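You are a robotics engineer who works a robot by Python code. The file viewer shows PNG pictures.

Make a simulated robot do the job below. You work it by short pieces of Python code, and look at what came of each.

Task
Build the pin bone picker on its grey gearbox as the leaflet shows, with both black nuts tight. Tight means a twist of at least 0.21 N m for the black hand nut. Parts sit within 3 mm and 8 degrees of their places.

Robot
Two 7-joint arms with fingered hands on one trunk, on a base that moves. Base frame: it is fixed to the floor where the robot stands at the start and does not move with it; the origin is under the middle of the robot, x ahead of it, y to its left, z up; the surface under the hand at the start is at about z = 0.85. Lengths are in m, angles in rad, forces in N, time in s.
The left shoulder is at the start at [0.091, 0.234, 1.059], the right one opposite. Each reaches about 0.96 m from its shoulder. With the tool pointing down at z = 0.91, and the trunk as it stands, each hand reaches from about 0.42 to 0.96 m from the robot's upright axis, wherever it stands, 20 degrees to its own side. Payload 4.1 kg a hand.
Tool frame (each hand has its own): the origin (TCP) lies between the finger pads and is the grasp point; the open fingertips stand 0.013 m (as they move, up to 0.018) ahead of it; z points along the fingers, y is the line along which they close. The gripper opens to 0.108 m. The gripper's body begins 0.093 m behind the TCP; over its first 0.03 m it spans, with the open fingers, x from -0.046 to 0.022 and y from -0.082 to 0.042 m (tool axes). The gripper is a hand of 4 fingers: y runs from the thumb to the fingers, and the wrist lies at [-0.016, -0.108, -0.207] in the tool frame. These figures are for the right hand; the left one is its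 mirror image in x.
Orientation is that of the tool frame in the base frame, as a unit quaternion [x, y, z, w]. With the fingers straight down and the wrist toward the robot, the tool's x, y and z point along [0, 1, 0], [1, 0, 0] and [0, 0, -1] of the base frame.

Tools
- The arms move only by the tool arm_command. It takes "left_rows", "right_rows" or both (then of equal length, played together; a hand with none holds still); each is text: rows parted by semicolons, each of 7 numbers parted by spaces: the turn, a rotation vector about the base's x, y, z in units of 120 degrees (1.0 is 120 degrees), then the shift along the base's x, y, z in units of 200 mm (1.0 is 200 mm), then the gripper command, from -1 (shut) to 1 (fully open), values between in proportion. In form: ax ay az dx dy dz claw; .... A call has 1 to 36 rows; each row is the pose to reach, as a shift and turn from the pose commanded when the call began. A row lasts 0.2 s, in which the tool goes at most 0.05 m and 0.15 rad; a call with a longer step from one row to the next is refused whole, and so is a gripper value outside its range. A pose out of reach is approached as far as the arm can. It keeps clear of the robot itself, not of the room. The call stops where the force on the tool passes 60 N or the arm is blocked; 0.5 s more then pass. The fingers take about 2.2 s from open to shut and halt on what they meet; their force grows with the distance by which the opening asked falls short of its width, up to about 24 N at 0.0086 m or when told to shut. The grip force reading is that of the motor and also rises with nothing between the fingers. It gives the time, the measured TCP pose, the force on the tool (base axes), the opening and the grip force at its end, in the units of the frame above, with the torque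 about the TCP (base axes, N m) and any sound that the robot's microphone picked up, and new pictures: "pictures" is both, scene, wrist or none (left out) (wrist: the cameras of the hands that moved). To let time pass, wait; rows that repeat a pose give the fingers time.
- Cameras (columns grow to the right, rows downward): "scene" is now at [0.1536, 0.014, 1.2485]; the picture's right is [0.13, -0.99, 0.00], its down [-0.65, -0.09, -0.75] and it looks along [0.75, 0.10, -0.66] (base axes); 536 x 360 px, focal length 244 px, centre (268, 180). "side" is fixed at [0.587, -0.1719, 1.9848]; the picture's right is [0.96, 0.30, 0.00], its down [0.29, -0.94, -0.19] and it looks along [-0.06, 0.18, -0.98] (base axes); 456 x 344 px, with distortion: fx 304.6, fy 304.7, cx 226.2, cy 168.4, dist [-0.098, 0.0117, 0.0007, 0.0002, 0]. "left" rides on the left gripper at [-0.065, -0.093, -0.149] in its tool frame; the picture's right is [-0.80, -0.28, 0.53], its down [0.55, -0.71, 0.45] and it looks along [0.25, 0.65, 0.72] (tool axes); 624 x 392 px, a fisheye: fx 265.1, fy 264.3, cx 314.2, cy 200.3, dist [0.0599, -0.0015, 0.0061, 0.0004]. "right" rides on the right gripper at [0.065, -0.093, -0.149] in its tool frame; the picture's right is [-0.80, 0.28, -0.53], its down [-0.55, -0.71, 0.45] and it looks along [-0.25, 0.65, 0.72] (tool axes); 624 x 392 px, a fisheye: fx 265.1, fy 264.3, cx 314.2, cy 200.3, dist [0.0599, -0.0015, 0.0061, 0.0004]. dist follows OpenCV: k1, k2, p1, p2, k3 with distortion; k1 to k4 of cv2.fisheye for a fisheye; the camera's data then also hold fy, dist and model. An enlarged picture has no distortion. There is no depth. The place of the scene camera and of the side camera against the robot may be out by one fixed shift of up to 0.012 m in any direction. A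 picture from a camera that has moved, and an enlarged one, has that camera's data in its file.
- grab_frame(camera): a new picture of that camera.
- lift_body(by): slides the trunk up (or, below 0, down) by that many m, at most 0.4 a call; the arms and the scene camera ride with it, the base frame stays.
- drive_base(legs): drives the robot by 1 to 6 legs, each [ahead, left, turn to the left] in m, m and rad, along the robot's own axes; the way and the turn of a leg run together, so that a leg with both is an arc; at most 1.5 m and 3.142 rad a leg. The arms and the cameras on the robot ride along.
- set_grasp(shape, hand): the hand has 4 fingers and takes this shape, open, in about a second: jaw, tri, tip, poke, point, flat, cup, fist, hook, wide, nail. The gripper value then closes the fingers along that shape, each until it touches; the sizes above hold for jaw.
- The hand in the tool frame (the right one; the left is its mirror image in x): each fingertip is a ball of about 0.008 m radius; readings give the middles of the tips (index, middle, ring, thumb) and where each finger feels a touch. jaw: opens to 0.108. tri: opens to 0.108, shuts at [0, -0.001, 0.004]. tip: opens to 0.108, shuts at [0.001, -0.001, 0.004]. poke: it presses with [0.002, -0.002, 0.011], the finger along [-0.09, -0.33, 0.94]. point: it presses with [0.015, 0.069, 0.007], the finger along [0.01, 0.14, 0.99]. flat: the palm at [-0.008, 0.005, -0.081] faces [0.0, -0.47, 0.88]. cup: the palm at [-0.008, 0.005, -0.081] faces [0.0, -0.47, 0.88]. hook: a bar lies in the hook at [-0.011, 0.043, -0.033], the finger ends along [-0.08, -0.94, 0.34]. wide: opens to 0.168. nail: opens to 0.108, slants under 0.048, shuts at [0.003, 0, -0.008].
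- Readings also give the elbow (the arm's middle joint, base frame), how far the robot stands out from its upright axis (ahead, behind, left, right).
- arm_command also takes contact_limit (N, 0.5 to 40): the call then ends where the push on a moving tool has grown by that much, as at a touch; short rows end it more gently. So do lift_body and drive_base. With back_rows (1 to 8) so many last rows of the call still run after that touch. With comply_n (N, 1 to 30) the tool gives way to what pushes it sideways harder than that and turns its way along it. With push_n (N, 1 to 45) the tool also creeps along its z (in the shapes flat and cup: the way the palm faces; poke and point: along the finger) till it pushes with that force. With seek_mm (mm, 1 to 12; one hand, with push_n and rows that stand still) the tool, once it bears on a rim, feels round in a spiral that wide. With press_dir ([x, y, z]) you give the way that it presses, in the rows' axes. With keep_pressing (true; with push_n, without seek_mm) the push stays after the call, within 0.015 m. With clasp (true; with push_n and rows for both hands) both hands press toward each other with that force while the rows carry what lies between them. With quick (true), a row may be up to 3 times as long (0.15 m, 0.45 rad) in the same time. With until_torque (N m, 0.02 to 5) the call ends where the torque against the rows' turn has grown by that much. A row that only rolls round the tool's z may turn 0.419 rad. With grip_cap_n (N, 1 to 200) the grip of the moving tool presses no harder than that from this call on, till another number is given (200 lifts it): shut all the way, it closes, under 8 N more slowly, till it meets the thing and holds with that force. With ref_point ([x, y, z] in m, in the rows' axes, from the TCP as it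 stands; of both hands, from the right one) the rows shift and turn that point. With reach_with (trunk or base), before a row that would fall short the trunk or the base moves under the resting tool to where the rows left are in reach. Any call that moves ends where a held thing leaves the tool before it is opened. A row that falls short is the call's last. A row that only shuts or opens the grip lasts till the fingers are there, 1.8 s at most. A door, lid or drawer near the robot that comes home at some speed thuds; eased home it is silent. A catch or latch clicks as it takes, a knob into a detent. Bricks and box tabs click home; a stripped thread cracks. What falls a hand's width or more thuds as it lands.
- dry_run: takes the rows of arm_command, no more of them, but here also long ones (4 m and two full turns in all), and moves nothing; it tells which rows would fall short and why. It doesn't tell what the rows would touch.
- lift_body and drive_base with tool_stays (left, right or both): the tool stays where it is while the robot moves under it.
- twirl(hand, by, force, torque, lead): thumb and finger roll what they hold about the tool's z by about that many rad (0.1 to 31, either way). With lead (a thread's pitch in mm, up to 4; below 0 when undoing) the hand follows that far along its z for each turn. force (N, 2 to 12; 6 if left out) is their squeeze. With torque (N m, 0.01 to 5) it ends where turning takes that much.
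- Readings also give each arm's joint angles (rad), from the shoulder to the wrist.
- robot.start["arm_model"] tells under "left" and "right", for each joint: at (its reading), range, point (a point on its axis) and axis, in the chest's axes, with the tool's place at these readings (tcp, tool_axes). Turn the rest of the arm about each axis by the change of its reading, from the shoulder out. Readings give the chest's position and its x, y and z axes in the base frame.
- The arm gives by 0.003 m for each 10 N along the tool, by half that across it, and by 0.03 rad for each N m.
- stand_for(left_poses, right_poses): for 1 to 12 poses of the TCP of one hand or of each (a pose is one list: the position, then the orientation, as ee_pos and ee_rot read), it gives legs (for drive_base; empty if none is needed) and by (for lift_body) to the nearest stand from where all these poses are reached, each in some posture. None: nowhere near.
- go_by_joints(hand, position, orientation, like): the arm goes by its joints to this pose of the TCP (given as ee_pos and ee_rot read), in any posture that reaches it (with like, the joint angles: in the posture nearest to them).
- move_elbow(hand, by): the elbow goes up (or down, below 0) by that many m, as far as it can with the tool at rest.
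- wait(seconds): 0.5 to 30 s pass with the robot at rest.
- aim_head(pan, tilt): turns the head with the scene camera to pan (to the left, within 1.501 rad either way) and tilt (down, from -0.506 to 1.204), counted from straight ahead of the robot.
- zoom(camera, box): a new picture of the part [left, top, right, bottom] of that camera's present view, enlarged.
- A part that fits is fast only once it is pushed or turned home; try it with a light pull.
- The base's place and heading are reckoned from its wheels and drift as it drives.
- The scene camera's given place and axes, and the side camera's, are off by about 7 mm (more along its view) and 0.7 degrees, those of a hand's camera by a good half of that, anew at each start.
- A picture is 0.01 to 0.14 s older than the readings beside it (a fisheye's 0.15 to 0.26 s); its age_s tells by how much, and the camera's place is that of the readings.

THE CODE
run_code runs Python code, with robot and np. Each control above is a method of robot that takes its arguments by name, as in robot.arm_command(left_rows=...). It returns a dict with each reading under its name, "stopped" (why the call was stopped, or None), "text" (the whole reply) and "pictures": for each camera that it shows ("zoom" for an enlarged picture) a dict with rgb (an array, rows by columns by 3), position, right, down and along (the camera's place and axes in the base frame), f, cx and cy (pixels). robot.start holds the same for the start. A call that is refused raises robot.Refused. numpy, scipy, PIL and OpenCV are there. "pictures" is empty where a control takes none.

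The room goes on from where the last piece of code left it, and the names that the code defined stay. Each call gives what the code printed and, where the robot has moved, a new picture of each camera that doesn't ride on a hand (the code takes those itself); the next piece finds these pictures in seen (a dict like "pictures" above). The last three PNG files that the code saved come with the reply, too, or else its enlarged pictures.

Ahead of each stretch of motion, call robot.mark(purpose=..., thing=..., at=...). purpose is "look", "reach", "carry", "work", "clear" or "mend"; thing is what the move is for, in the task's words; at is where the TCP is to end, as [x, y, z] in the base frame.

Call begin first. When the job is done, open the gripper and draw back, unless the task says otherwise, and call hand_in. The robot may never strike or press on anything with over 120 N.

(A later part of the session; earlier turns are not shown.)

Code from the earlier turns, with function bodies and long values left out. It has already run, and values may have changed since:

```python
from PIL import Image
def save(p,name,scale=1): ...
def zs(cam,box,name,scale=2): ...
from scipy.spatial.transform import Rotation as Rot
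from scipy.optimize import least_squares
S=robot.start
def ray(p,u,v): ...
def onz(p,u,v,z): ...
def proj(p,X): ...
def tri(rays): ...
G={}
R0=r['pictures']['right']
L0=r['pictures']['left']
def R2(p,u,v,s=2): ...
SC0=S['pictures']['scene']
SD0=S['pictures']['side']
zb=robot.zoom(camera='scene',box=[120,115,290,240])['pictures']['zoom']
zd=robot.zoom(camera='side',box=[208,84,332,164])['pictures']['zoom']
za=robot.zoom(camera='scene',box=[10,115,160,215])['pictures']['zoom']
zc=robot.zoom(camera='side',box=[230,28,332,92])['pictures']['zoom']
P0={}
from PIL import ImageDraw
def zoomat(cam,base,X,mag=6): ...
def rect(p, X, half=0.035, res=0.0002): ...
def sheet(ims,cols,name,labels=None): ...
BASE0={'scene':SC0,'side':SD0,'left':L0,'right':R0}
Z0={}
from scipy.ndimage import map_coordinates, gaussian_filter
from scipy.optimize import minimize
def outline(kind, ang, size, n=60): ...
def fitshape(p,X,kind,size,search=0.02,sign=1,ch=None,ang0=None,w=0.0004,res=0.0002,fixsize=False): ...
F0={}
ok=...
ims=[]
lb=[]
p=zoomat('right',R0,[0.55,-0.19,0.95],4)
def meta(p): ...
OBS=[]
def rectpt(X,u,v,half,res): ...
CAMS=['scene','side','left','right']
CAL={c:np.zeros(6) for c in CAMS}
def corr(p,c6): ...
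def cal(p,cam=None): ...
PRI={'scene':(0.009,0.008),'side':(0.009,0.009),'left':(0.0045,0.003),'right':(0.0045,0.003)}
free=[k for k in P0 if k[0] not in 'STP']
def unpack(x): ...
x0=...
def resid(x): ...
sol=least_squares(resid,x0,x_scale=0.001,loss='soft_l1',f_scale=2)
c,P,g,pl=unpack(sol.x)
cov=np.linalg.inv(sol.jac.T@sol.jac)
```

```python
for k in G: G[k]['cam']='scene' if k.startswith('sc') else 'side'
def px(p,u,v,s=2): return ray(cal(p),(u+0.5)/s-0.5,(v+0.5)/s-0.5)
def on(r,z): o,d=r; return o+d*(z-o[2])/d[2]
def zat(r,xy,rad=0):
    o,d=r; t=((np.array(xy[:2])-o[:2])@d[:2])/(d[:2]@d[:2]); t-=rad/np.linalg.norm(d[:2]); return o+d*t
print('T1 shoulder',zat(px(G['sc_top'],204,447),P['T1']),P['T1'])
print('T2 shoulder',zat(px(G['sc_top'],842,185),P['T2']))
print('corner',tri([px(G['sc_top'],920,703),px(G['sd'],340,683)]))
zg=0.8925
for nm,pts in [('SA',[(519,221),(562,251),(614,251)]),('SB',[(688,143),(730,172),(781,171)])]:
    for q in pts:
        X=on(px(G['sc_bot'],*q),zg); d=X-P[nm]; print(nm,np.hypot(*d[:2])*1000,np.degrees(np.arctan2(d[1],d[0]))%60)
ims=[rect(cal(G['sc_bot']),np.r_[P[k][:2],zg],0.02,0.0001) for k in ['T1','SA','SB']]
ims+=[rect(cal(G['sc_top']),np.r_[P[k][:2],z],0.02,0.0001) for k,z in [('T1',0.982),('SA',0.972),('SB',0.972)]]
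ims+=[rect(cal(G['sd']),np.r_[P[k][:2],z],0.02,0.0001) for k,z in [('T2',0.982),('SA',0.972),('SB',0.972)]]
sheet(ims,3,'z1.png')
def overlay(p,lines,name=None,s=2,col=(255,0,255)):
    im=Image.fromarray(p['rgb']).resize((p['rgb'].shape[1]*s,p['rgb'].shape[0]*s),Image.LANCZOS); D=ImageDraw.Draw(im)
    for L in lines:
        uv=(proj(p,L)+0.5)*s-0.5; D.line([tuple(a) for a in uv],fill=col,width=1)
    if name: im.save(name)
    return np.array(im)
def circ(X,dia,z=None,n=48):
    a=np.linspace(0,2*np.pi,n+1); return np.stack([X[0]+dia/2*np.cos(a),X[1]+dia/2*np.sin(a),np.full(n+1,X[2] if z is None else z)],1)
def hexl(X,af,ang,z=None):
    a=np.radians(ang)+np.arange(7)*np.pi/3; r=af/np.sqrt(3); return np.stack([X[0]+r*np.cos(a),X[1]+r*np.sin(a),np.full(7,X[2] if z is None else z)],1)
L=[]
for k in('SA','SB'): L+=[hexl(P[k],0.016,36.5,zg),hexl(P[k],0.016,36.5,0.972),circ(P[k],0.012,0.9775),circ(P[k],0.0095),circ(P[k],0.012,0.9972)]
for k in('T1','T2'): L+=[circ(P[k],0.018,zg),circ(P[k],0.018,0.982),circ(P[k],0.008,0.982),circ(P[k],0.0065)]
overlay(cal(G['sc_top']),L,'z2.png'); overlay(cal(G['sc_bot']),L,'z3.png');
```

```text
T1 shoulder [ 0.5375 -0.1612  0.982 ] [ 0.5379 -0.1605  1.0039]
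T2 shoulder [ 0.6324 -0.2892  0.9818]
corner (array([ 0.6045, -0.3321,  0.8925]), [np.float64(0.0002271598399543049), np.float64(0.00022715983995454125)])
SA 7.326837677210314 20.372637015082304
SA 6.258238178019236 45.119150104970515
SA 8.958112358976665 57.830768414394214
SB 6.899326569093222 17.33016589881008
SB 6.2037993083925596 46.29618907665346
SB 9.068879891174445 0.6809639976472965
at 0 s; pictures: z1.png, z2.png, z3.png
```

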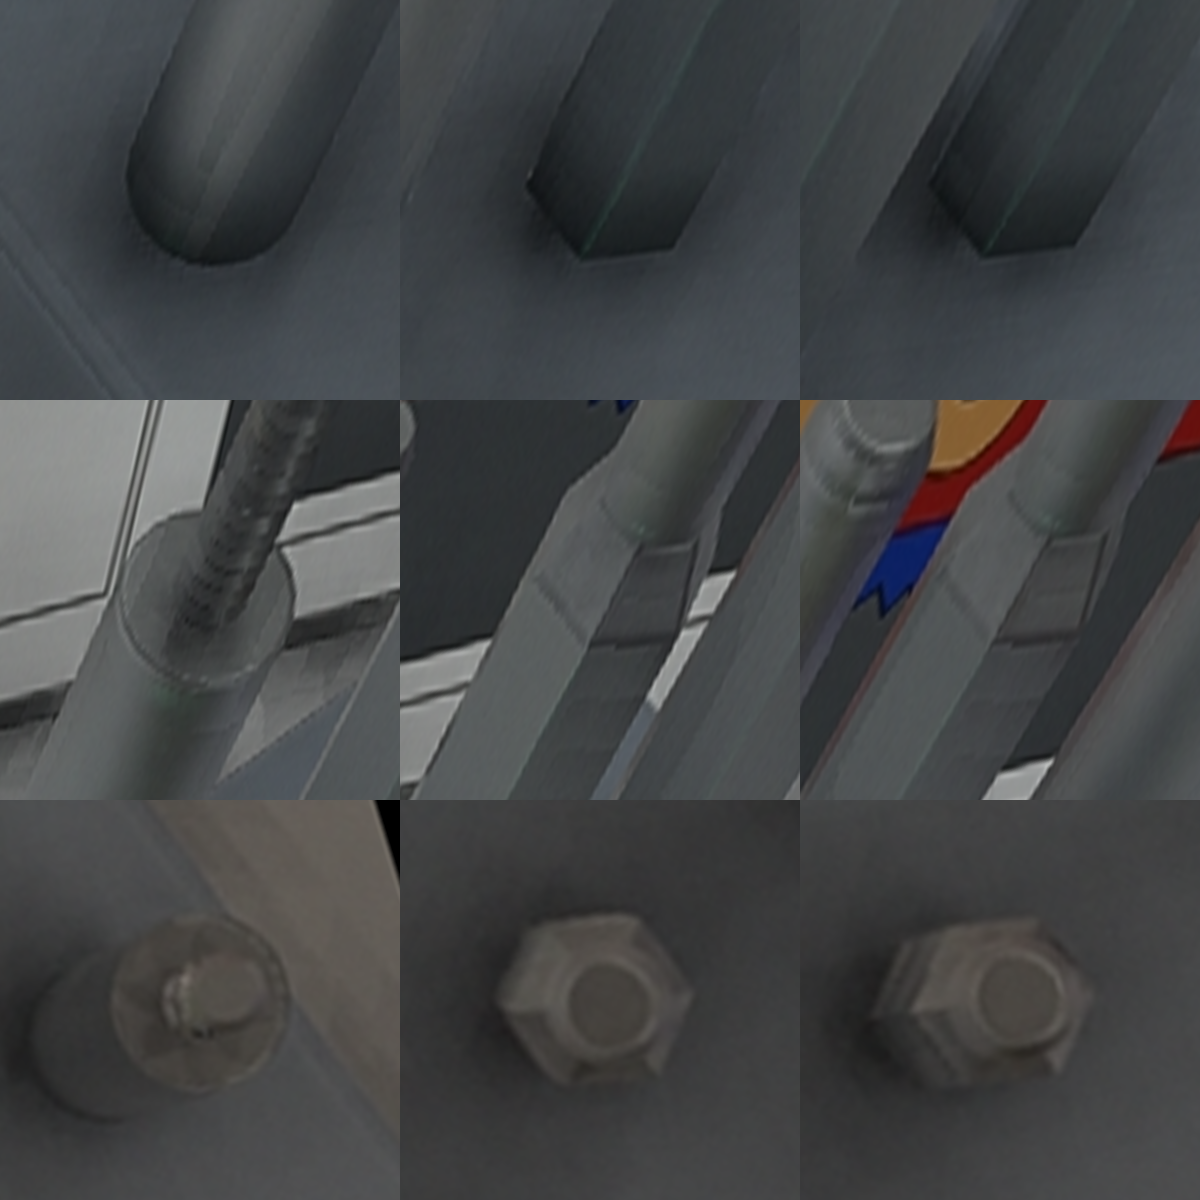

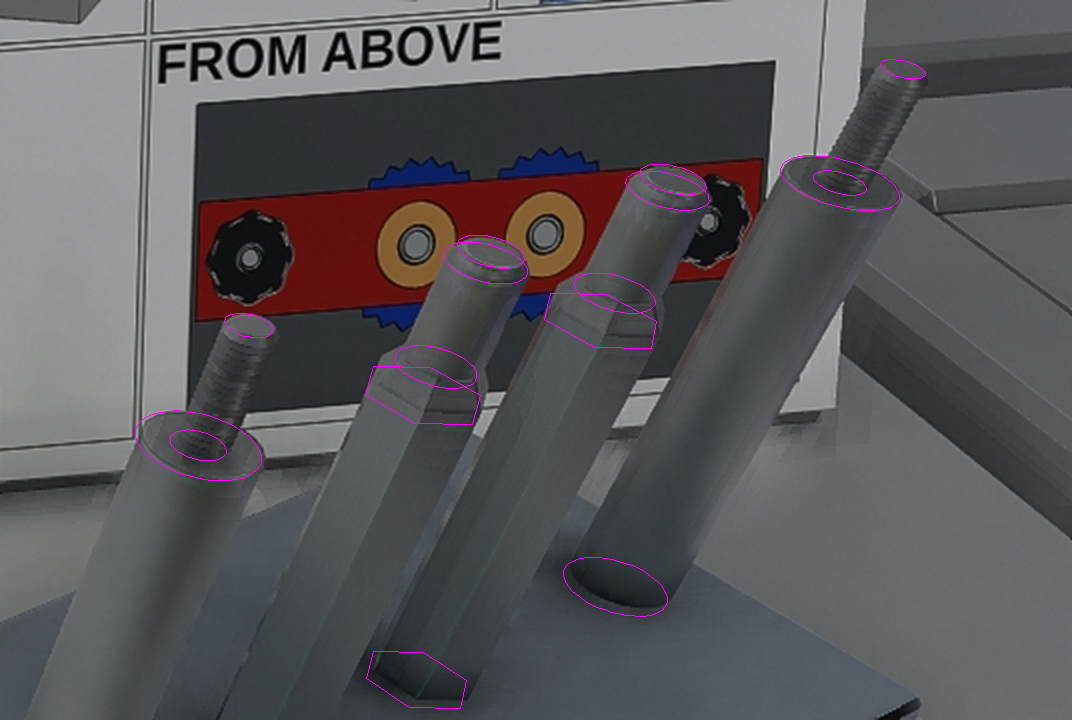

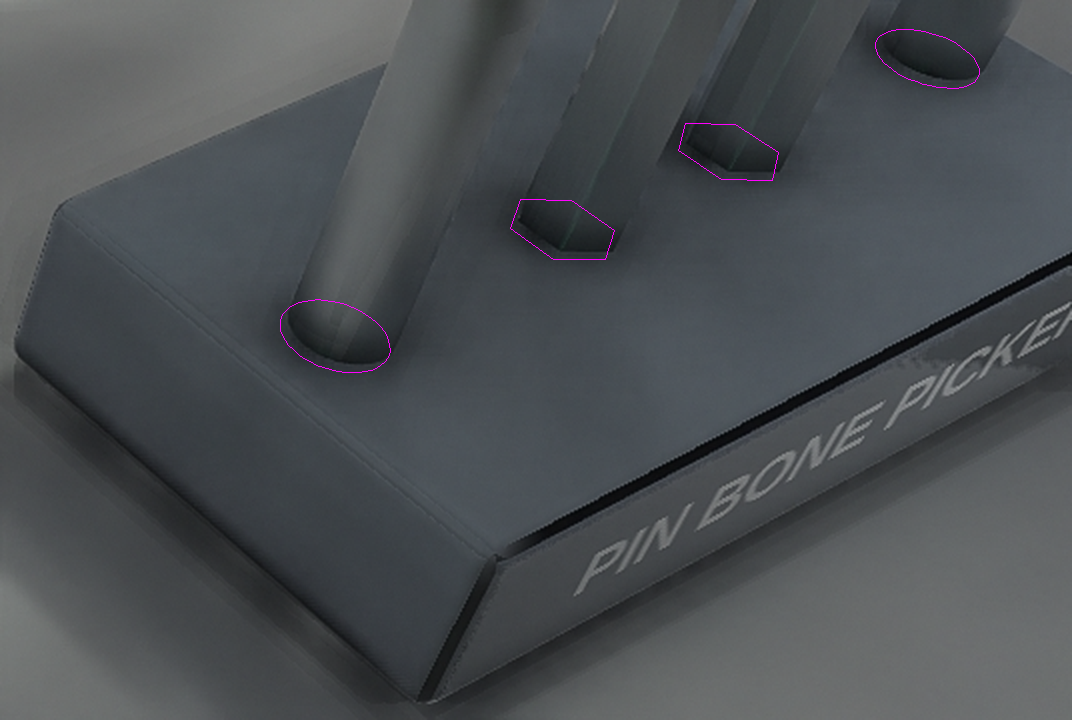

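```python
AM=S['arm_model']
def fk(hand,q,chest=None,axes=None,full=False):
    m=AM[hand]; chest=np.array(S['chest position'] if chest is None else chest); A=np.array(S['chest axes'] if axes is None else axes).T
    Rm=np.eye(3); t=np.zeros(3); pts=[]
    for i in range(7):
        p=Rm@np.array(m['point'][i])+t; pts.append(chest+A@p)
        a=Rm@np.array(m['axis'][i]); a/=np.linalg.norm(a)
        Ri=Rot.from_rotvec(a*(q[i]-m['at'][i])).as_matrix()
        t=Ri@(t-p)+p; Rm=Ri@Rm
    pos=chest+A@(Rm@np.array(m['tcp'])+t); Rt=A@Rm@np.array(m['tool_axes']).T
    return (pos,Rt,np.array(pts)) if full else (pos,Rt)
def Rdown(yaw):
    a=np.radians(yaw); y=np.array([np.cos(a),np.sin(a),0]); z=np.array([0,0,-1.]); return np.stack([np.cross(y,z),y,z],1)
def ik(hand,pos,Rt,q0,w=0.02,chest=None):
    rg=np.array(AM[hand]['range']); q0=np.clip(q0,rg[:,0]+0.03,rg[:,1]-0.03)
    def f(q):
        p,Rm=fk(hand,q,chest); return np.r_[(p-pos)*10,Rot.from_matrix(Rm@Rt.T).as_rotvec(),w*(q-q0)]
    s=least_squares(f,q0,bounds=(rg[:,0]+0.02,rg[:,1]-0.02))
    return s.x,np.linalg.norm(s.fun[:3])/10,np.linalg.norm(s.fun[3:6])
for h in('left','right'): print(fk(h,S[h+'_joint angles'],full=True)[0],S[h+'_ee_pos'],fk(h,S[h+'_joint angles'],full=True)[2][3],S[h+'_elbow'])
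# leaflet corners
for nm,a,b in [('bl',(298,168),(254,185)),('tl',(292,40),(313,174)),('tr',(459,33),(316,324)),('br',(446,157),(252,302))]:
    print(nm,tri([ray(cal(SC0,'scene'),*a),ray(cal(SD0,'side'),*b)]))
for nm,b in [('tbl near r',(178,308)),('tbl near l',(190,24)),('far r',(342,310))]: print(nm,on(ray(cal(SD0,'side'),*b),0.852))
for h,tg in [('left',[('SA',0.93),('SB',0.93),('SB',1.03),('T2',1.0),('D7',0.865),('D1',0.865),('Y1',0.865),('Y6',0.865),('Ph2',0.86)]),('right',[('SA',0.93),('SB',1.03),('T1',1.0),('Y1',0.865),('Y5',0.865),('B2',0.87)])]:
    for k,z in tg:
        for yaw in(-30,0,36.5,66):
            q=np.array(S[h+'_joint angles']); p0=np.array(S[h+'_ee_pos']); X=np.r_[P[k][:2],z]
            for s in np.linspace(0.25,1,4): q,e,er=ik(h,p0+(X-p0)*s,Rdown(yaw*s),q)
            print(h,k,z,yaw,np.round(q,2),round(e*1000,1),round(np.degrees(er),1),fk(h,q,full=True)[2][3])
```

```text
[0.5691 0.351  1.1721] [0.5753, 0.3522, 1.1696] [0.3095 0.5425 1.1243] [0.3123, 0.5422, 1.1251]
[ 0.5391 -0.1363  1.1697] [0.5459, -0.1359, 1.1678] [ 0.3747 -0.4393  1.2198] [0.3781, -0.4376, 1.2179]
bl (array([0.6429, 0.0111, 0.8603]), [np.float64(0.00018088710333884214), np.float64(0.00018088710333880216)])
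tl (array([0.7846, 0.0513, 1.1205]), [np.float64(0.0008830082632680507), np.float64(0.0008830082632680005)])
tr (array([ 0.896 , -0.3484,  1.1248]), [np.float64(0.002516963359553055), np.float64(0.0025169633595529153)])
br (array([ 0.7556, -0.3907,  0.8537]), [np.float64(0.0010351973545958243), np.float64(0.0010351973545959523)])
tbl near r [ 0.511  -0.4897  0.852 ]
tbl near l [0.1898 0.599  0.852 ]
far r [ 1.0757 -0.329   0.852 ]
left SA 0.93 -30 [ 1.47  0.22 -1.05  1.76  0.89 -1.58  1.18] 0.0 0.0 [0.4689 0.1849 1.0249]
left SA 0.93 0 [ 1.58  0.14 -1.14  1.67  0.89 -1.83  1.69] 0.0 0.0 [0.4628 0.1418 1.0529]
left SA 0.93 36.5 [ 1.82  0.05 -1.31  1.42  1.26 -1.96  2.29] 0.0 0.0 [0.4394 0.0837 1.124 ]
left SA 0.93 66 [ 1.98 -0.08 -1.45  1.08  1.64 -1.99  2.62] 0.0 0.0 [0.4021 0.0262 1.157 ]
left SB 0.93 -30 [ 1.52  0.14 -1.07  1.56  0.89 -1.5   1.12] 0.0 0.0 [0.4634 0.1489 1.035 ]
left SB 0.93 0 [ 1.62  0.05 -1.14  1.45  0.88 -1.75  1.61] 0.0 0.0 [0.4519 0.1049 1.0586]
left SB 0.93 36.5 [ 1.84 -0.08 -1.3   1.15  1.2  -1.9   2.14] 0.0 0.0 [0.4182 0.0386 1.1153]
left SB 0.93 66 [ 2.   -0.34 -1.44  0.54  1.5  -1.97  2.31] 0.2 0.3 [ 0.3484 -0.0484  1.1164]
left SB 1.03 -30 [ 1.69  0.16 -0.96  1.49  1.04 -1.57  1.06] 0.0 0.0 [0.46   0.1373 1.1038]
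left SB 1.03 0 [ 1.81  0.08 -1.06  1.38  1.03 -1.79  1.55] 0.0 0.0 [0.4434 0.0971 1.1327]
left SB 1.03 36.5 [ 2.03 -0.05 -1.26  1.03  1.33 -1.93  2.03] 0.0 0.0 [0.3961 0.0285 1.1813]
left SB 1.03 66 [ 2.19 -0.33 -1.49  0.38  1.64 -1.99  2.15] 2.3 3.0 [ 0.3202 -0.0619  1.1645]
left T2 1.0 -30 [ 1.72  0.03 -1.01  1.21  1.01 -1.44  0.97] 0.0 0.0 [0.4443 0.0879 1.0972]
left T2 1.0 0 [ 1.83 -0.08 -1.09  1.05  0.98 -1.65  1.43] 0.0 0.0 [0.4196 0.0417 1.1179]
left T2 1.0 36.5 [ 2.12 -0.36 -1.47  0.39  1.46 -1.69  1.74] 1.5 2.0 [ 0.3251 -0.0637  1.1426]
left T2 1.0 66 [ 2.14 -0.37 -1.51  0.37  1.57 -1.78  2.19] 10.1 13.5 [ 0.3207 -0.0669  1.1439]
left D7 0.865 -30 [ 0.78  1.18 -0.2   1.1   1.49 -1.42 -0.62] 0.0 0.0 [0.2805 0.5614 0.9869]
left D7 0.865 0 [ 0.63  1.27 -0.28  1.41  1.24 -1.21  0.12] 0.0 0.0 [0.2372 0.5833 0.983 ]
left D7 0.865 36.5 [ 0.67  1.28 -0.47  1.53  0.88 -1.35  0.94] 0.0 0.0 [0.2432 0.5817 0.9893]
left D7 0.865 66 [ 0.82  1.22 -0.62  1.47  0.75 -1.63  1.42] 0.0 0.0 [0.2818 0.5618 0.9928]
left D1 0.865 -30 [ 0.08  1.11  0.34  2.24  1.39 -1.52  0.06] 0.0 0.0 [0.1193 0.587  0.8874]
left D1 0.865 0 [ 0.03  1.19  0.22  2.39  1.04 -1.52  0.68] 0.0 0.0 [0.1073 0.5975 0.9095]
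left D1 0.865 36.5 [ 0.21  1.41 -0.16  2.46  0.86 -1.71  1.52] 0.0 0.0 [0.1393 0.6136 0.9886]
left D1 0.865 66 [ 0.58  1.45 -0.56  2.43  0.99 -1.99  2.11] 0.0 0.0 [0.1967 0.6039 1.026 ]
left Y1 0.865 -30 [ 0.46  0.73  0.06  2.49  1.33 -1.99  0.52] 10.0 12.5 [0.2589 0.481  0.8087]
left Y1 0.865 0 [ 0.61  0.96 -0.25  2.49  1.28 -1.99  1.17] 16.3 19.8 [0.282  0.5268 0.893 ]
left Y1 0.865 36.5 [ 1.25  1.18 -1.07  2.49  1.46 -1.99  2.18] 15.2 19.5 [0.3452 0.5206 1.0739]
left Y1 0.865 66 [ 1.57  1.11 -1.44  2.49  1.64 -1.99  2.86] 7.7 10.4 [0.3752 0.4772 1.145 ]
left Y6 0.865 -30 [ 0.83  0.92 -0.68  2.49  0.93 -1.59  0.93] 0.0 0.0 [0.3375 0.495  0.9197]
left Y6 0.865 0 [ 0.91  0.78 -0.79  2.49  0.78 -1.99  1.44] 2.1 1.7 [0.3751 0.4461 0.9106]
left Y6 0.865 36.5 [ 1.43  0.89 -1.33  2.46  1.13 -1.99  2.43] 0.0 0.0 [0.4225 0.425  1.078 ]
left Y6 0.865 66 [ 1.63  0.81 -1.46  2.31  1.52 -1.99  2.95] 0.0 0.0 [0.4383 0.3787 1.1347]
left Ph2 0.86 -30 [ 1.04  0.9  -0.55  1.23  1.28 -1.27 -0.17] 0.0 0.0 [0.3812 0.471  0.9772]
left Ph2 0.86 0 [ 1.01  0.93 -0.67  1.41  0.94 -1.27  0.55] 0.0 0.0 [0.3715 0.4807 0.9712]
left Ph2 0.86 36.5 [ 1.09  0.86 -0.82  1.39  0.7  -1.54  1.23] 0.0 0.0 [0.3953 0.453  0.9791]
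left Ph2 0.86 66 [ 1.2   0.75 -0.92  1.19  0.67 -1.79  1.65] 0.0 0.0 [0.4269 0.4055 0.9934]
right SA 0.93 -30 [ 1.42  1.09 -1.    1.99 -2.03  1.82 -1.54] 0.0 0.0 [ 0.3765 -0.4843  1.1097]
right SA 0.93 0 [ 1.29  1.22 -0.89  2.02 -1.95  1.47 -2.08] 0.0 0.0 [ 0.3358 -0.5265  1.0948]
right SA 0.93 36.5 [ 1.09  1.25 -0.74  1.88 -1.64  1.21 -2.91] 0.0 0.0 [ 0.3106 -0.5482  1.057 ]
right SA 0.93 66 [ 1.82  1.41 -1.72  2.   -1.58  0.69 -2.98] 8.5 23.0 [ 0.2841 -0.5314  1.2083]
right SB 1.03 -30 [ 1.54  1.17 -0.94  1.81 -1.93  1.85 -1.77] 0.0 0.0 [ 0.3571 -0.4928  1.1559]
right SB 1.03 0 [ 1.4   1.27 -0.82  1.82 -1.8   1.54 -2.3 ] 0.0 0.0 [ 0.3258 -0.5277  1.1333]
right SB 1.03 36.5 [ 1.22  1.25 -0.63  1.7  -1.57  1.4  -2.98] 1.6 3.8 [ 0.3206 -0.5392  1.0896]
right SB 1.03 66 [ 1.32  1.34 -0.81  1.81 -1.57  1.25 -2.98] 12.9 31.2 [ 0.3023 -0.5473  1.1233]
right T1 1.0 -30 [ 1.58  1.01 -0.97  1.99 -1.89  1.97 -1.46] 0.0 0.0 [ 0.3966 -0.4458  1.1536]
right T1 1.0 0 [ 1.46  1.14 -0.85  2.04 -1.84  1.66 -1.97] 0.0 0.0 [ 0.3633 -0.4934  1.1329]
right T1 1.0 36.5 [ 1.26  1.19 -0.7   1.94 -1.61  1.37 -2.74] 0.0 0.0 [ 0.34   -0.5235  1.0888]
right T1 1.0 66 [ 1.2   1.13 -0.61  1.92 -1.57  1.41 -2.98] 7.8 17.1 [ 0.3506 -0.5155  1.0657]
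right Y1 0.865 -30 [ 1.81 -0.11 -1.22  1.26 -2.02  1.96 -1.01] 0.0 0.0 [ 0.4165 -0.0323  1.1009]
right Y1 0.865 0 [ 1.74  0.01 -1.2   1.5  -2.14  1.76 -1.39] 0.0 0.0 [ 0.4417 -0.0805  1.0955]
right Y1 0.865 36.5 [ 1.62  0.16 -1.15  1.65 -2.15  1.42 -1.97] 0.0 0.0 [ 0.464  -0.1453  1.0711]
right Y1 0.865 66 [ 1.5   0.22 -1.1   1.6  -1.97  1.18 -2.62] 0.0 0.0 [ 0.4693 -0.1806  1.0342]
right Y5 0.865 -30 [ 1.84 -0.38 -0.52  0.12 -2.84  1.32 -1.77] 8.4 10.6 [0.3597 0.041  1.0921]
right Y5 0.865 0 [ 1.85 -0.34 -0.89  0.07 -2.32  1.14 -2.3 ] 1.0 1.2 [0.3646 0.0361 1.0912]
right Y5 0.865 36.5 [ 1.67 -0.14 -0.95  0.4  -2.    1.02 -2.92] 0.1 0.1 [ 0.4222 -0.0394  1.0622]
right Y5 0.865 66 [ 1.73  0.07 -1.47  0.74 -1.58  0.68 -2.98] 8.1 17.8 [ 0.4495 -0.0991  1.0908]
right B2 0.87 -30 [ 1.81 -0.38 -0.74  0.23 -2.63  1.21 -1.67] 17.8 20.8 [0.3596 0.0418 1.0792]
right B2 0.87 0 [ 1.79 -0.38 -0.52  0.19 -2.74  1.07 -2.19] 9.4 10.6 [0.3641 0.0372 1.0792]
right B2 0.87 36.5 [ 1.73 -0.36 -0.12  0.16 -2.78  0.92 -2.98] 4.6 5.5 [0.3817 0.0179 1.073 ]
right B2 0.87 66 [ 1.76 -0.1  -1.45  0.55 -1.58  0.64 -2.98] 11.2 20.4 [ 0.4227 -0.0405  1.081 ]
at 0 s; pictures: none, as the robot has not moved
```

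```python
zc['cam']='side'; zd['cam']='side'; za['cam']='scene'; zb['cam']='scene'
pl_=zoomat('left',L0,[0.47,0.43,0.865],5)
def grid(im,X,half,res,step=0.01):
    im=Image.fromarray(im); D=ImageDraw.Draw(im); n=im.width
    for k in np.arange(-half,half+1e-9,step):
        a=(n-1)/2+k/res
        D.line([(a,0),(a,6)],fill=(255,0,0)); D.line([(0,a),(6,a)],fill=(255,0,0))
    return np.array(im)
ims=[grid(rect(cal(pl_),np.r_[P['D1'][:2],0.8686],0.06,0.0002),0,0.06,0.0002),grid(rect(cal(zoomat('scene',SC0,P['D1'],4)),np.r_[P['D1'][:2],0.8686],0.06,0.0002),0,0.06,0.0002)]
sheet(ims,2,'z1.png')
tipR=np.array(S['right_ee_pos'])+Rot.from_quat(S['right_ee_rot']).as_matrix()@np.array(S['right_fingertips']).T[:,0]
a=zs('scene',[380,0,480,60],'z2.png')
p=zoomat('left',L0,np.array(S['left_ee_pos']),2.5); save(p,'z3.png',1.6)
```

```text
at 0 s; pictures: z1.png, z2.png, z3.png
```

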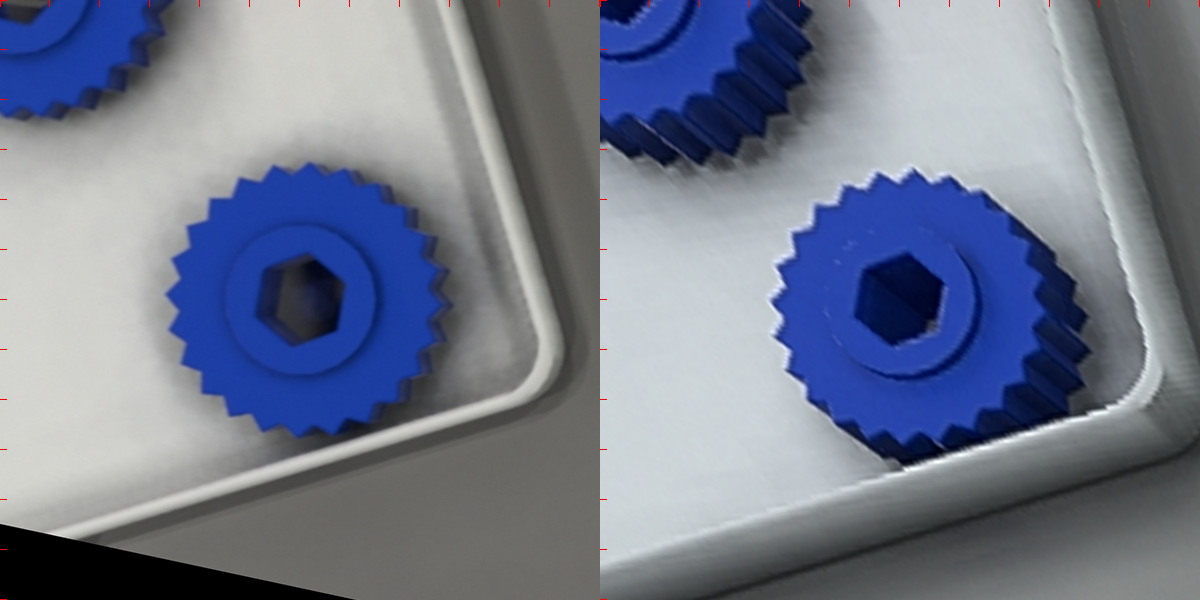

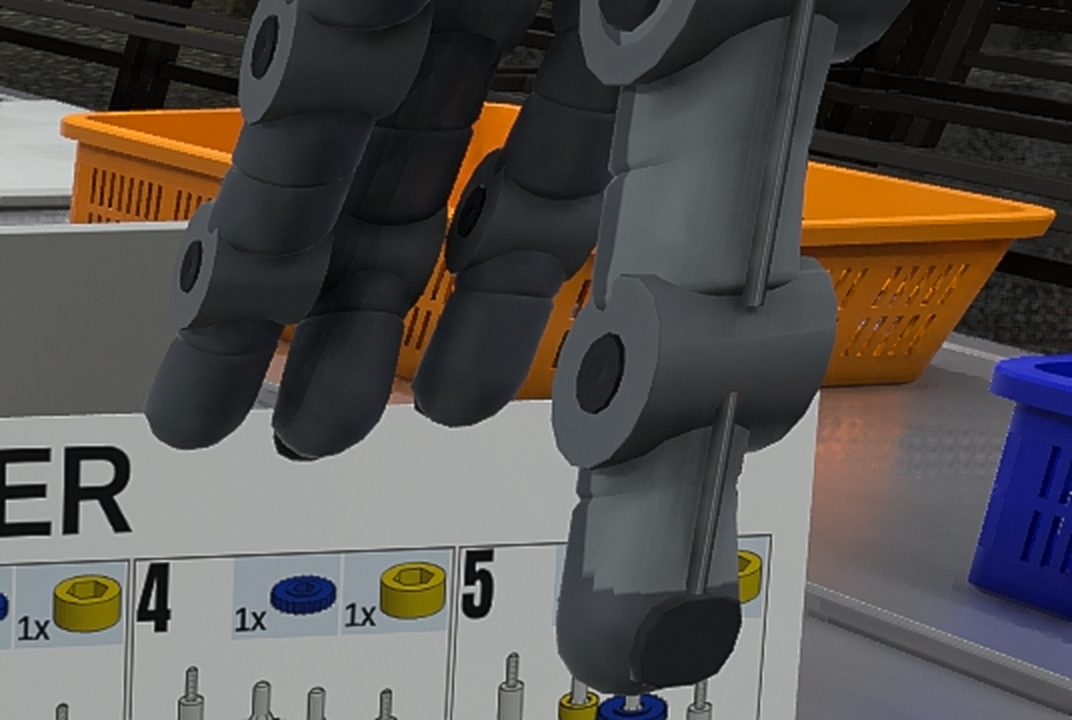

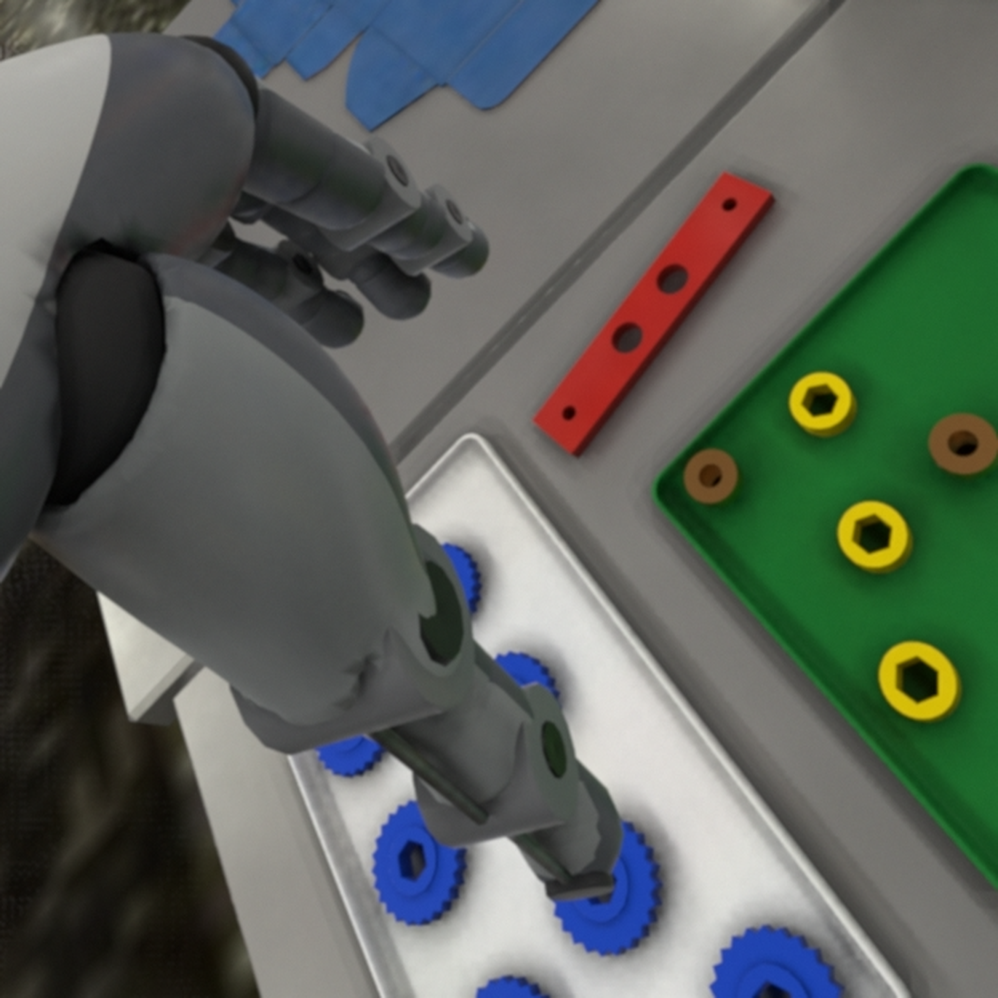

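```python
ST=dict(S)
def upd(r):
    ST.update({k:v for k,v in r.items() if k not in('pictures',)}); return r
robot.mark(purpose='reach',thing='blue disc',at=[float(P['D3'][0]),float(P['D3'][1]),0.869])
r=upd(robot.set_grasp(shape='tri',hand='left'))
robot.mark(purpose='reach',thing='yellow spacer',at=[float(P['Y7'][0]),float(P['Y7'][1]),0.869])
r=upd(robot.set_grasp(shape='tri',hand='right'))
print(r['text'])
```

```text
time_s: 1.8
left_ee_pos: [0.575, 0.3525, 1.1695]
left_ee_rot: [0.707, 0.707, -0.001, 0.001]
left_force: [-0.2, 0.3, 0.2]
left_moment: [-0.04, -0.01, -0.02]
left_width: 0.1054
left_grasp_force: 0.1
left_shape: tri
left_fingertips: [[-0.0107, 0.0609, 0.0041], [0.0102, 0.0619, 0.0036], [0.0265, -0.0082, -0.0603], [0.0072, -0.0598, 0.0023]]
left_joint angles: [1.307, 1.286, -0.346, 1.967, 1.456, -1.927, 0.869]
left_elbow: [0.3128, 0.5415, 1.1243]
right_ee_pos: [0.5463, -0.1362, 1.1681]
right_ee_rot: [0.707, 0.707, -0.001, 0.001]
right_force: [0.4, 0.2, -0.5]
right_moment: [-0.02, 0.0, 0.0]
right_width: 0.1055
right_grasp_force: 0.1
right_shape: tri
right_fingertips: [[0.0099, 0.0608, 0.0044], [-0.0097, 0.0616, 0.0037], [-0.0284, -0.0081, -0.0582], [-0.0064, -0.062, 0.0024]]
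right_joint angles: [1.78, 1.047, -0.803, 1.709, -1.695, 1.866, -2.131]
right_elbow: [0.3774, -0.4388, 1.22]
trunk travel left (down, up): [-0.55, 0.39]
robot x, y, heading: [0.0005, -0.0039, 0.002]
stands out: [0.657, 0.289, 0.626, 0.519]
chest position: [0.0022, 0.001, 1.0431]
chest axes: [[1.0, 0.0, -0.0039], [0.0, 1.0, -0.0007], [0.0039, 0.0007, 1.0]]
head pan, tilt: [0.133, 0.714]
at 2 s; pictures: scene, side
```

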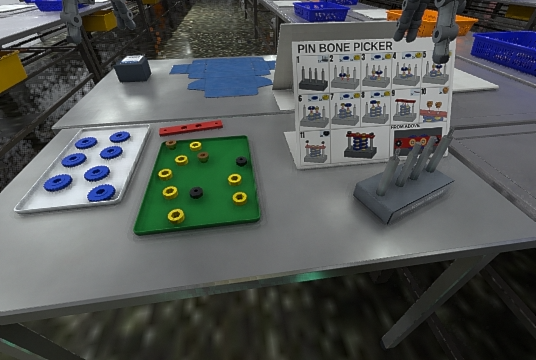

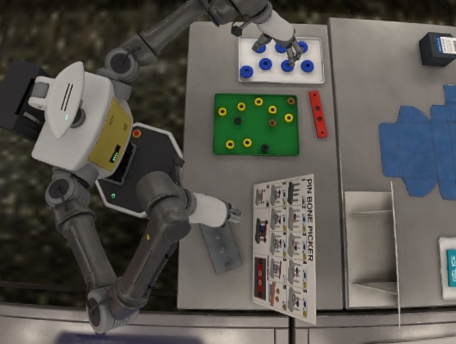

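```python
from scipy.interpolate import CubicSpline, PchipInterpolator
GR={'left':1.0,'right':1.0}
def gv(w): return float(np.clip(w/0.054-1,-1,1))
def pose(h,st=None):
    st=st or ST
    return np.array(st[h+'_ee_pos']),Rot.from_quat(st[h+'_ee_rot']).as_matrix()
def yawof(Rm): return np.degrees(np.arctan2(Rm[1,1]+(-Rm[0,0]),Rm[0,1]+Rm[1,0]))
def fmt(h,poses,ref=None):
    p0,R0_=ref or pose(h); rows=[]
    for p,Rm,g in poses:
        rv=Rot.from_matrix(Rm@R0_.T).as_rotvec()/np.radians(120); d=(np.array(p)-p0)/0.2
        rows.append(' '.join('%.5f'%v for v in [*rv,*d,g]))
    return '; '.join(rows)
def polyline(pts,r=0.05,n=12):
    pts=[np.array(p,float) for p in pts]; out=[pts[0]]
    for i in range(1,len(pts)-1):
        a,b,c=pts[i-1],pts[i],pts[i+1]; la,lc=np.linalg.norm(b-a),np.linalg.norm(c-b)
        ri=r[i-1] if hasattr(r,'__len__') else r
        if la<1e-6 or lc<1e-6: continue
        s=b+(a-b)/la*min(ri,la*(0.5 if i>1 else 0.8)); e=b+(c-b)/lc*min(ri,lc*(0.5 if i<len(pts)-2 else 0.8))
        for t in np.linspace(0,1,n): out.append((1-t)**2*s+2*t*(1-t)*b+t*t*e)
    out.append(pts[-1]); out=np.array(out)
    L=np.r_[0,np.cumsum(np.linalg.norm(np.diff(out,axis=0),axis=1))]
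    return out,L
def prof(n,ease=2.0):
    k=np.arange(n)+0.5; v=np.minimum(1,np.minimum(k/ease,(n-k)/ease)); s=np.cumsum(v); return s/s[-1]
def nrows(L,ang=0,v=0.045,w=0.13,ease=2.0):
    n=1
    while True:
        m=np.diff(np.r_[0,prof(n,ease)]).max()
        if m*L<=v and m*ang<=w: return n
        n+=1
def path(h,wps,R1=None,g=None,n=None,r=0.05,v=0.045,rot=(0,1),gr=(0,1),start=None,g0=None):
    p0,R0_=start or pose(h); g0=GR[h] if g0 is None else g0
    g=g0 if g is None else g
    if R1 is None: R1=R0_
    elif np.isscalar(R1): R1=Rdown(R1)
    out,L=polyline([p0]+list(wps),r); rv=Rot.from_matrix(R1@R0_.T).as_rotvec()
    if n is None: n=nrows(L[-1],np.linalg.norm(rv)/(rot[1]-rot[0]),v)
    res=[]
    for s in prof(n):
        p=np.array([np.interp(s*L[-1],L,out[:,j]) for j in range(3)])
        a=np.clip((s-rot[0])/(rot[1]-rot[0]),0,1); b=np.clip((s-gr[0])/(gr[1]-gr[0]),0,1)
        res.append((p,Rot.from_rotvec(rv*a).as_matrix()@R0_,g0+(g-g0)*b))
    return res
def pad(a,n,front=False,h=None):
    if front: 
        p,Rm=pose(h); return [(p,Rm,GR[h])]*(n-len(a))+a
    return a+[a[-1]]*(n-len(a))
def rowsargs(L,R):
    n=max(len(L or []),len(R or [])); kw={}
    if L: kw['left_rows']=fmt('left',pad(L,n))
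    if R: kw['right_rows']=fmt('right',pad(R,n))
    return kw
def dry(L=None,R=None):
    r=robot.dry_run(**rowsargs(L,R)); print(r['text']); return r
def brief(r,hs=('left','right')):
    print('t',r.get('time_s'),'stopped:',r['stopped'])
    for h in hs:
        p,Rm=pose(h,r); print(h,p,'yaw %.1f tilt'%yawof(Rm),np.degrees(Rm[:2,2]).round(2),'F',r[h+'_force'],'M',r[h+'_moment'],'w',r[h+'_width'],'gf',r[h+'_grasp_force'])
    known=('time_s','left_','right_','trunk','robot x','stands out','chest','head pan')
    for ln in r['text'].split('\n'):
        if not ln.startswith(known) or 'touch' in ln: print('  >',ln)
LOG=[]
def go(L=None,R=None,show=True,**kw):
    r=robot.arm_command(**rowsargs(L,R),**kw); upd(r); LOG.append({k:v for k,v in r.items() if k!='pictures'})
    if L: GR['left']=L[-1][2]
    if R: GR['right']=R[-1][2]
    if show: brief(r,[h for h,a in(('left',L),('right',R)) if a])
    return r
HEX={k:float(np.mean([F0[c,k]['ang'] for c in CAMS if (c,k) in F0]))+0.15 for k in P if k[0] in 'YD'}
print(HEX, yawof(Rdown(20)))
Lp=path('left',[np.r_[P['D3'][:2],1.0]-[0.01,0.025,0],np.r_[P['D3'][:2],0.925]],13.7,gv(0.066),n=13)
Rp=path('right',[[0.55,0.05,1.11],np.r_[P['Y7'][:2],0.99],np.r_[P['Y7'][:2],0.925]],20.5,gv(0.040),n=13,r=0.08)
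dry(Lp,Rp);
```

```text
{'Y1': 1.7576060945557859, 'Y2': 7.778183855625605, 'Y3': 27.277667843069718, 'Y4': 20.78306872705343, 'Y5': 9.215189875879926, 'Y6': 46.960386428472816, 'Y7': 37.179162988624064, 'D1': 50.493822794874674, 'D2': 15.808752470678122, 'D3': 30.280448647483574, 'D4': 48.87296527163912, 'D5': 38.41475279663201, 'D6': 57.911704083785956, 'D7': 30.151818496190266} 20.0
every row is in reach
left fingertips at the last pose, as now bent (base frame): [[0.699, 0.527, 0.922], [0.695, 0.547, 0.922], [0.623, 0.547, 0.986], [0.576, 0.515, 0.924]]
right fingertips at the last pose, as now bent (base frame): [[0.624, 0.19, 0.922], [0.632, 0.171, 0.922], [0.573, 0.13, 0.984], [0.516, 0.131, 0.924]]
at 2 s; pictures: scene, side
```

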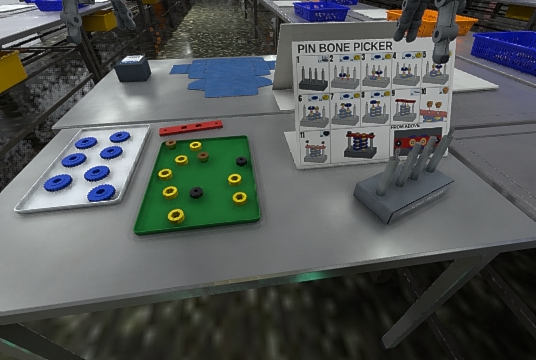

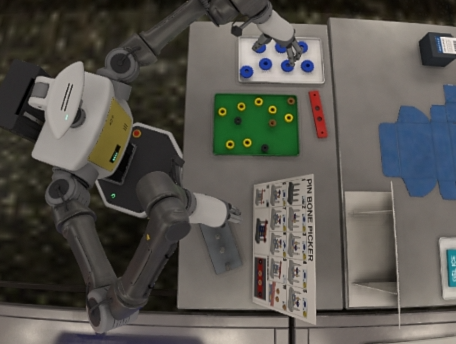

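```python
robot.mark(purpose='reach',thing='blue disc and yellow spacer',at=[float(P['D3'][0]),float(P['D3'][1]),0.869])
r=go(Lp,Rp)
print(r['text'])
def grab(cam):
    p=robot.grab_frame(camera=cam)['pictures'][cam]; p['cam']=cam; return p
L1=grab('left'); R1=grab('right'); ST1=dict(ST)
save(L1,'z1.png',2); save(R1,'z2.png',2)
```

```text
t 5.7 stopped: None
left [0.6378 0.5218 0.9276] yaw 13.8 tilt [0.05 0.25] F [0.3, -0.4, -0.1] M [0.05, 0.01, 0.0] w 0.066 gf 0.1
right [0.5713 0.1576 0.9255] yaw 20.5 tilt [-0.16 -0.03] F [-0.1, 0.2, 0.2] M [-0.01, -0.02, 0.0] w 0.0532 gf 0.1
  > left joints allow a turn about the tool's z of: [2.094, -2.967]
  > right joints allow a turn about the tool's z of: [1.92, -0.698]
time_s: 5.7
left_ee_pos: [0.6378, 0.5218, 0.9276]
left_ee_rot: [0.617, 0.787, 0.002, -0.001]
left_force: [0.3, -0.4, -0.1]
left_moment: [0.05, 0.01, 0.0]
left_width: 0.066
left_grasp_force: 0.1
left_shape: tri
left_fingertips: [[-0.0097, 0.0406, 0.0054], [0.0089, 0.0402, 0.0039], [0.0265, -0.0082, -0.0603], [0.0045, -0.0392, 0.0033]]
left_joint angles: [0.723, 1.525, -0.55, 1.894, 1.168, -1.237, 0.85]
left_elbow: [0.1992, 0.6062, 1.0664]
right_ee_pos: [0.5713, 0.1576, 0.9255]
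right_ee_rot: [0.57, 0.821, -0.001, -0.001]
right_force: [-0.1, 0.2, 0.2]
right_moment: [-0.01, -0.02, 0.0]
right_width: 0.0532
right_grasp_force: 0.1
right_shape: tri
right_fingertips: [[0.0089, 0.0521, 0.0045], [-0.0085, 0.0281, 0.0048], [-0.0266, -0.0073, -0.0589], [-0.0019, -0.0278, 0.0039]]
right_joint angles: [1.691, 0.415, -1.164, 1.56, -2.011, 1.419, -1.986]
right_elbow: [0.4708, -0.2292, 1.1246]
left joints allow a turn about the tool's z of: [2.094, -2.967]
right joints allow a turn about the tool's z of: [1.92, -0.698]
trunk travel left (down, up): [-0.55, 0.39]
robot x, y, heading: [0.0005, -0.0039, 0.002]
stands out: [0.709, 0.289, 0.675, 0.313]
chest position: [0.004, 0.002, 1.0431]
chest axes: [[1.0, 0.0, -0.004], [0.0, 1.0, -0.0021], [0.004, 0.0021, 1.0]]
head pan, tilt: [0.133, 0.714]
at 6 s; pictures: scene, side, z1.png, z2.png
```

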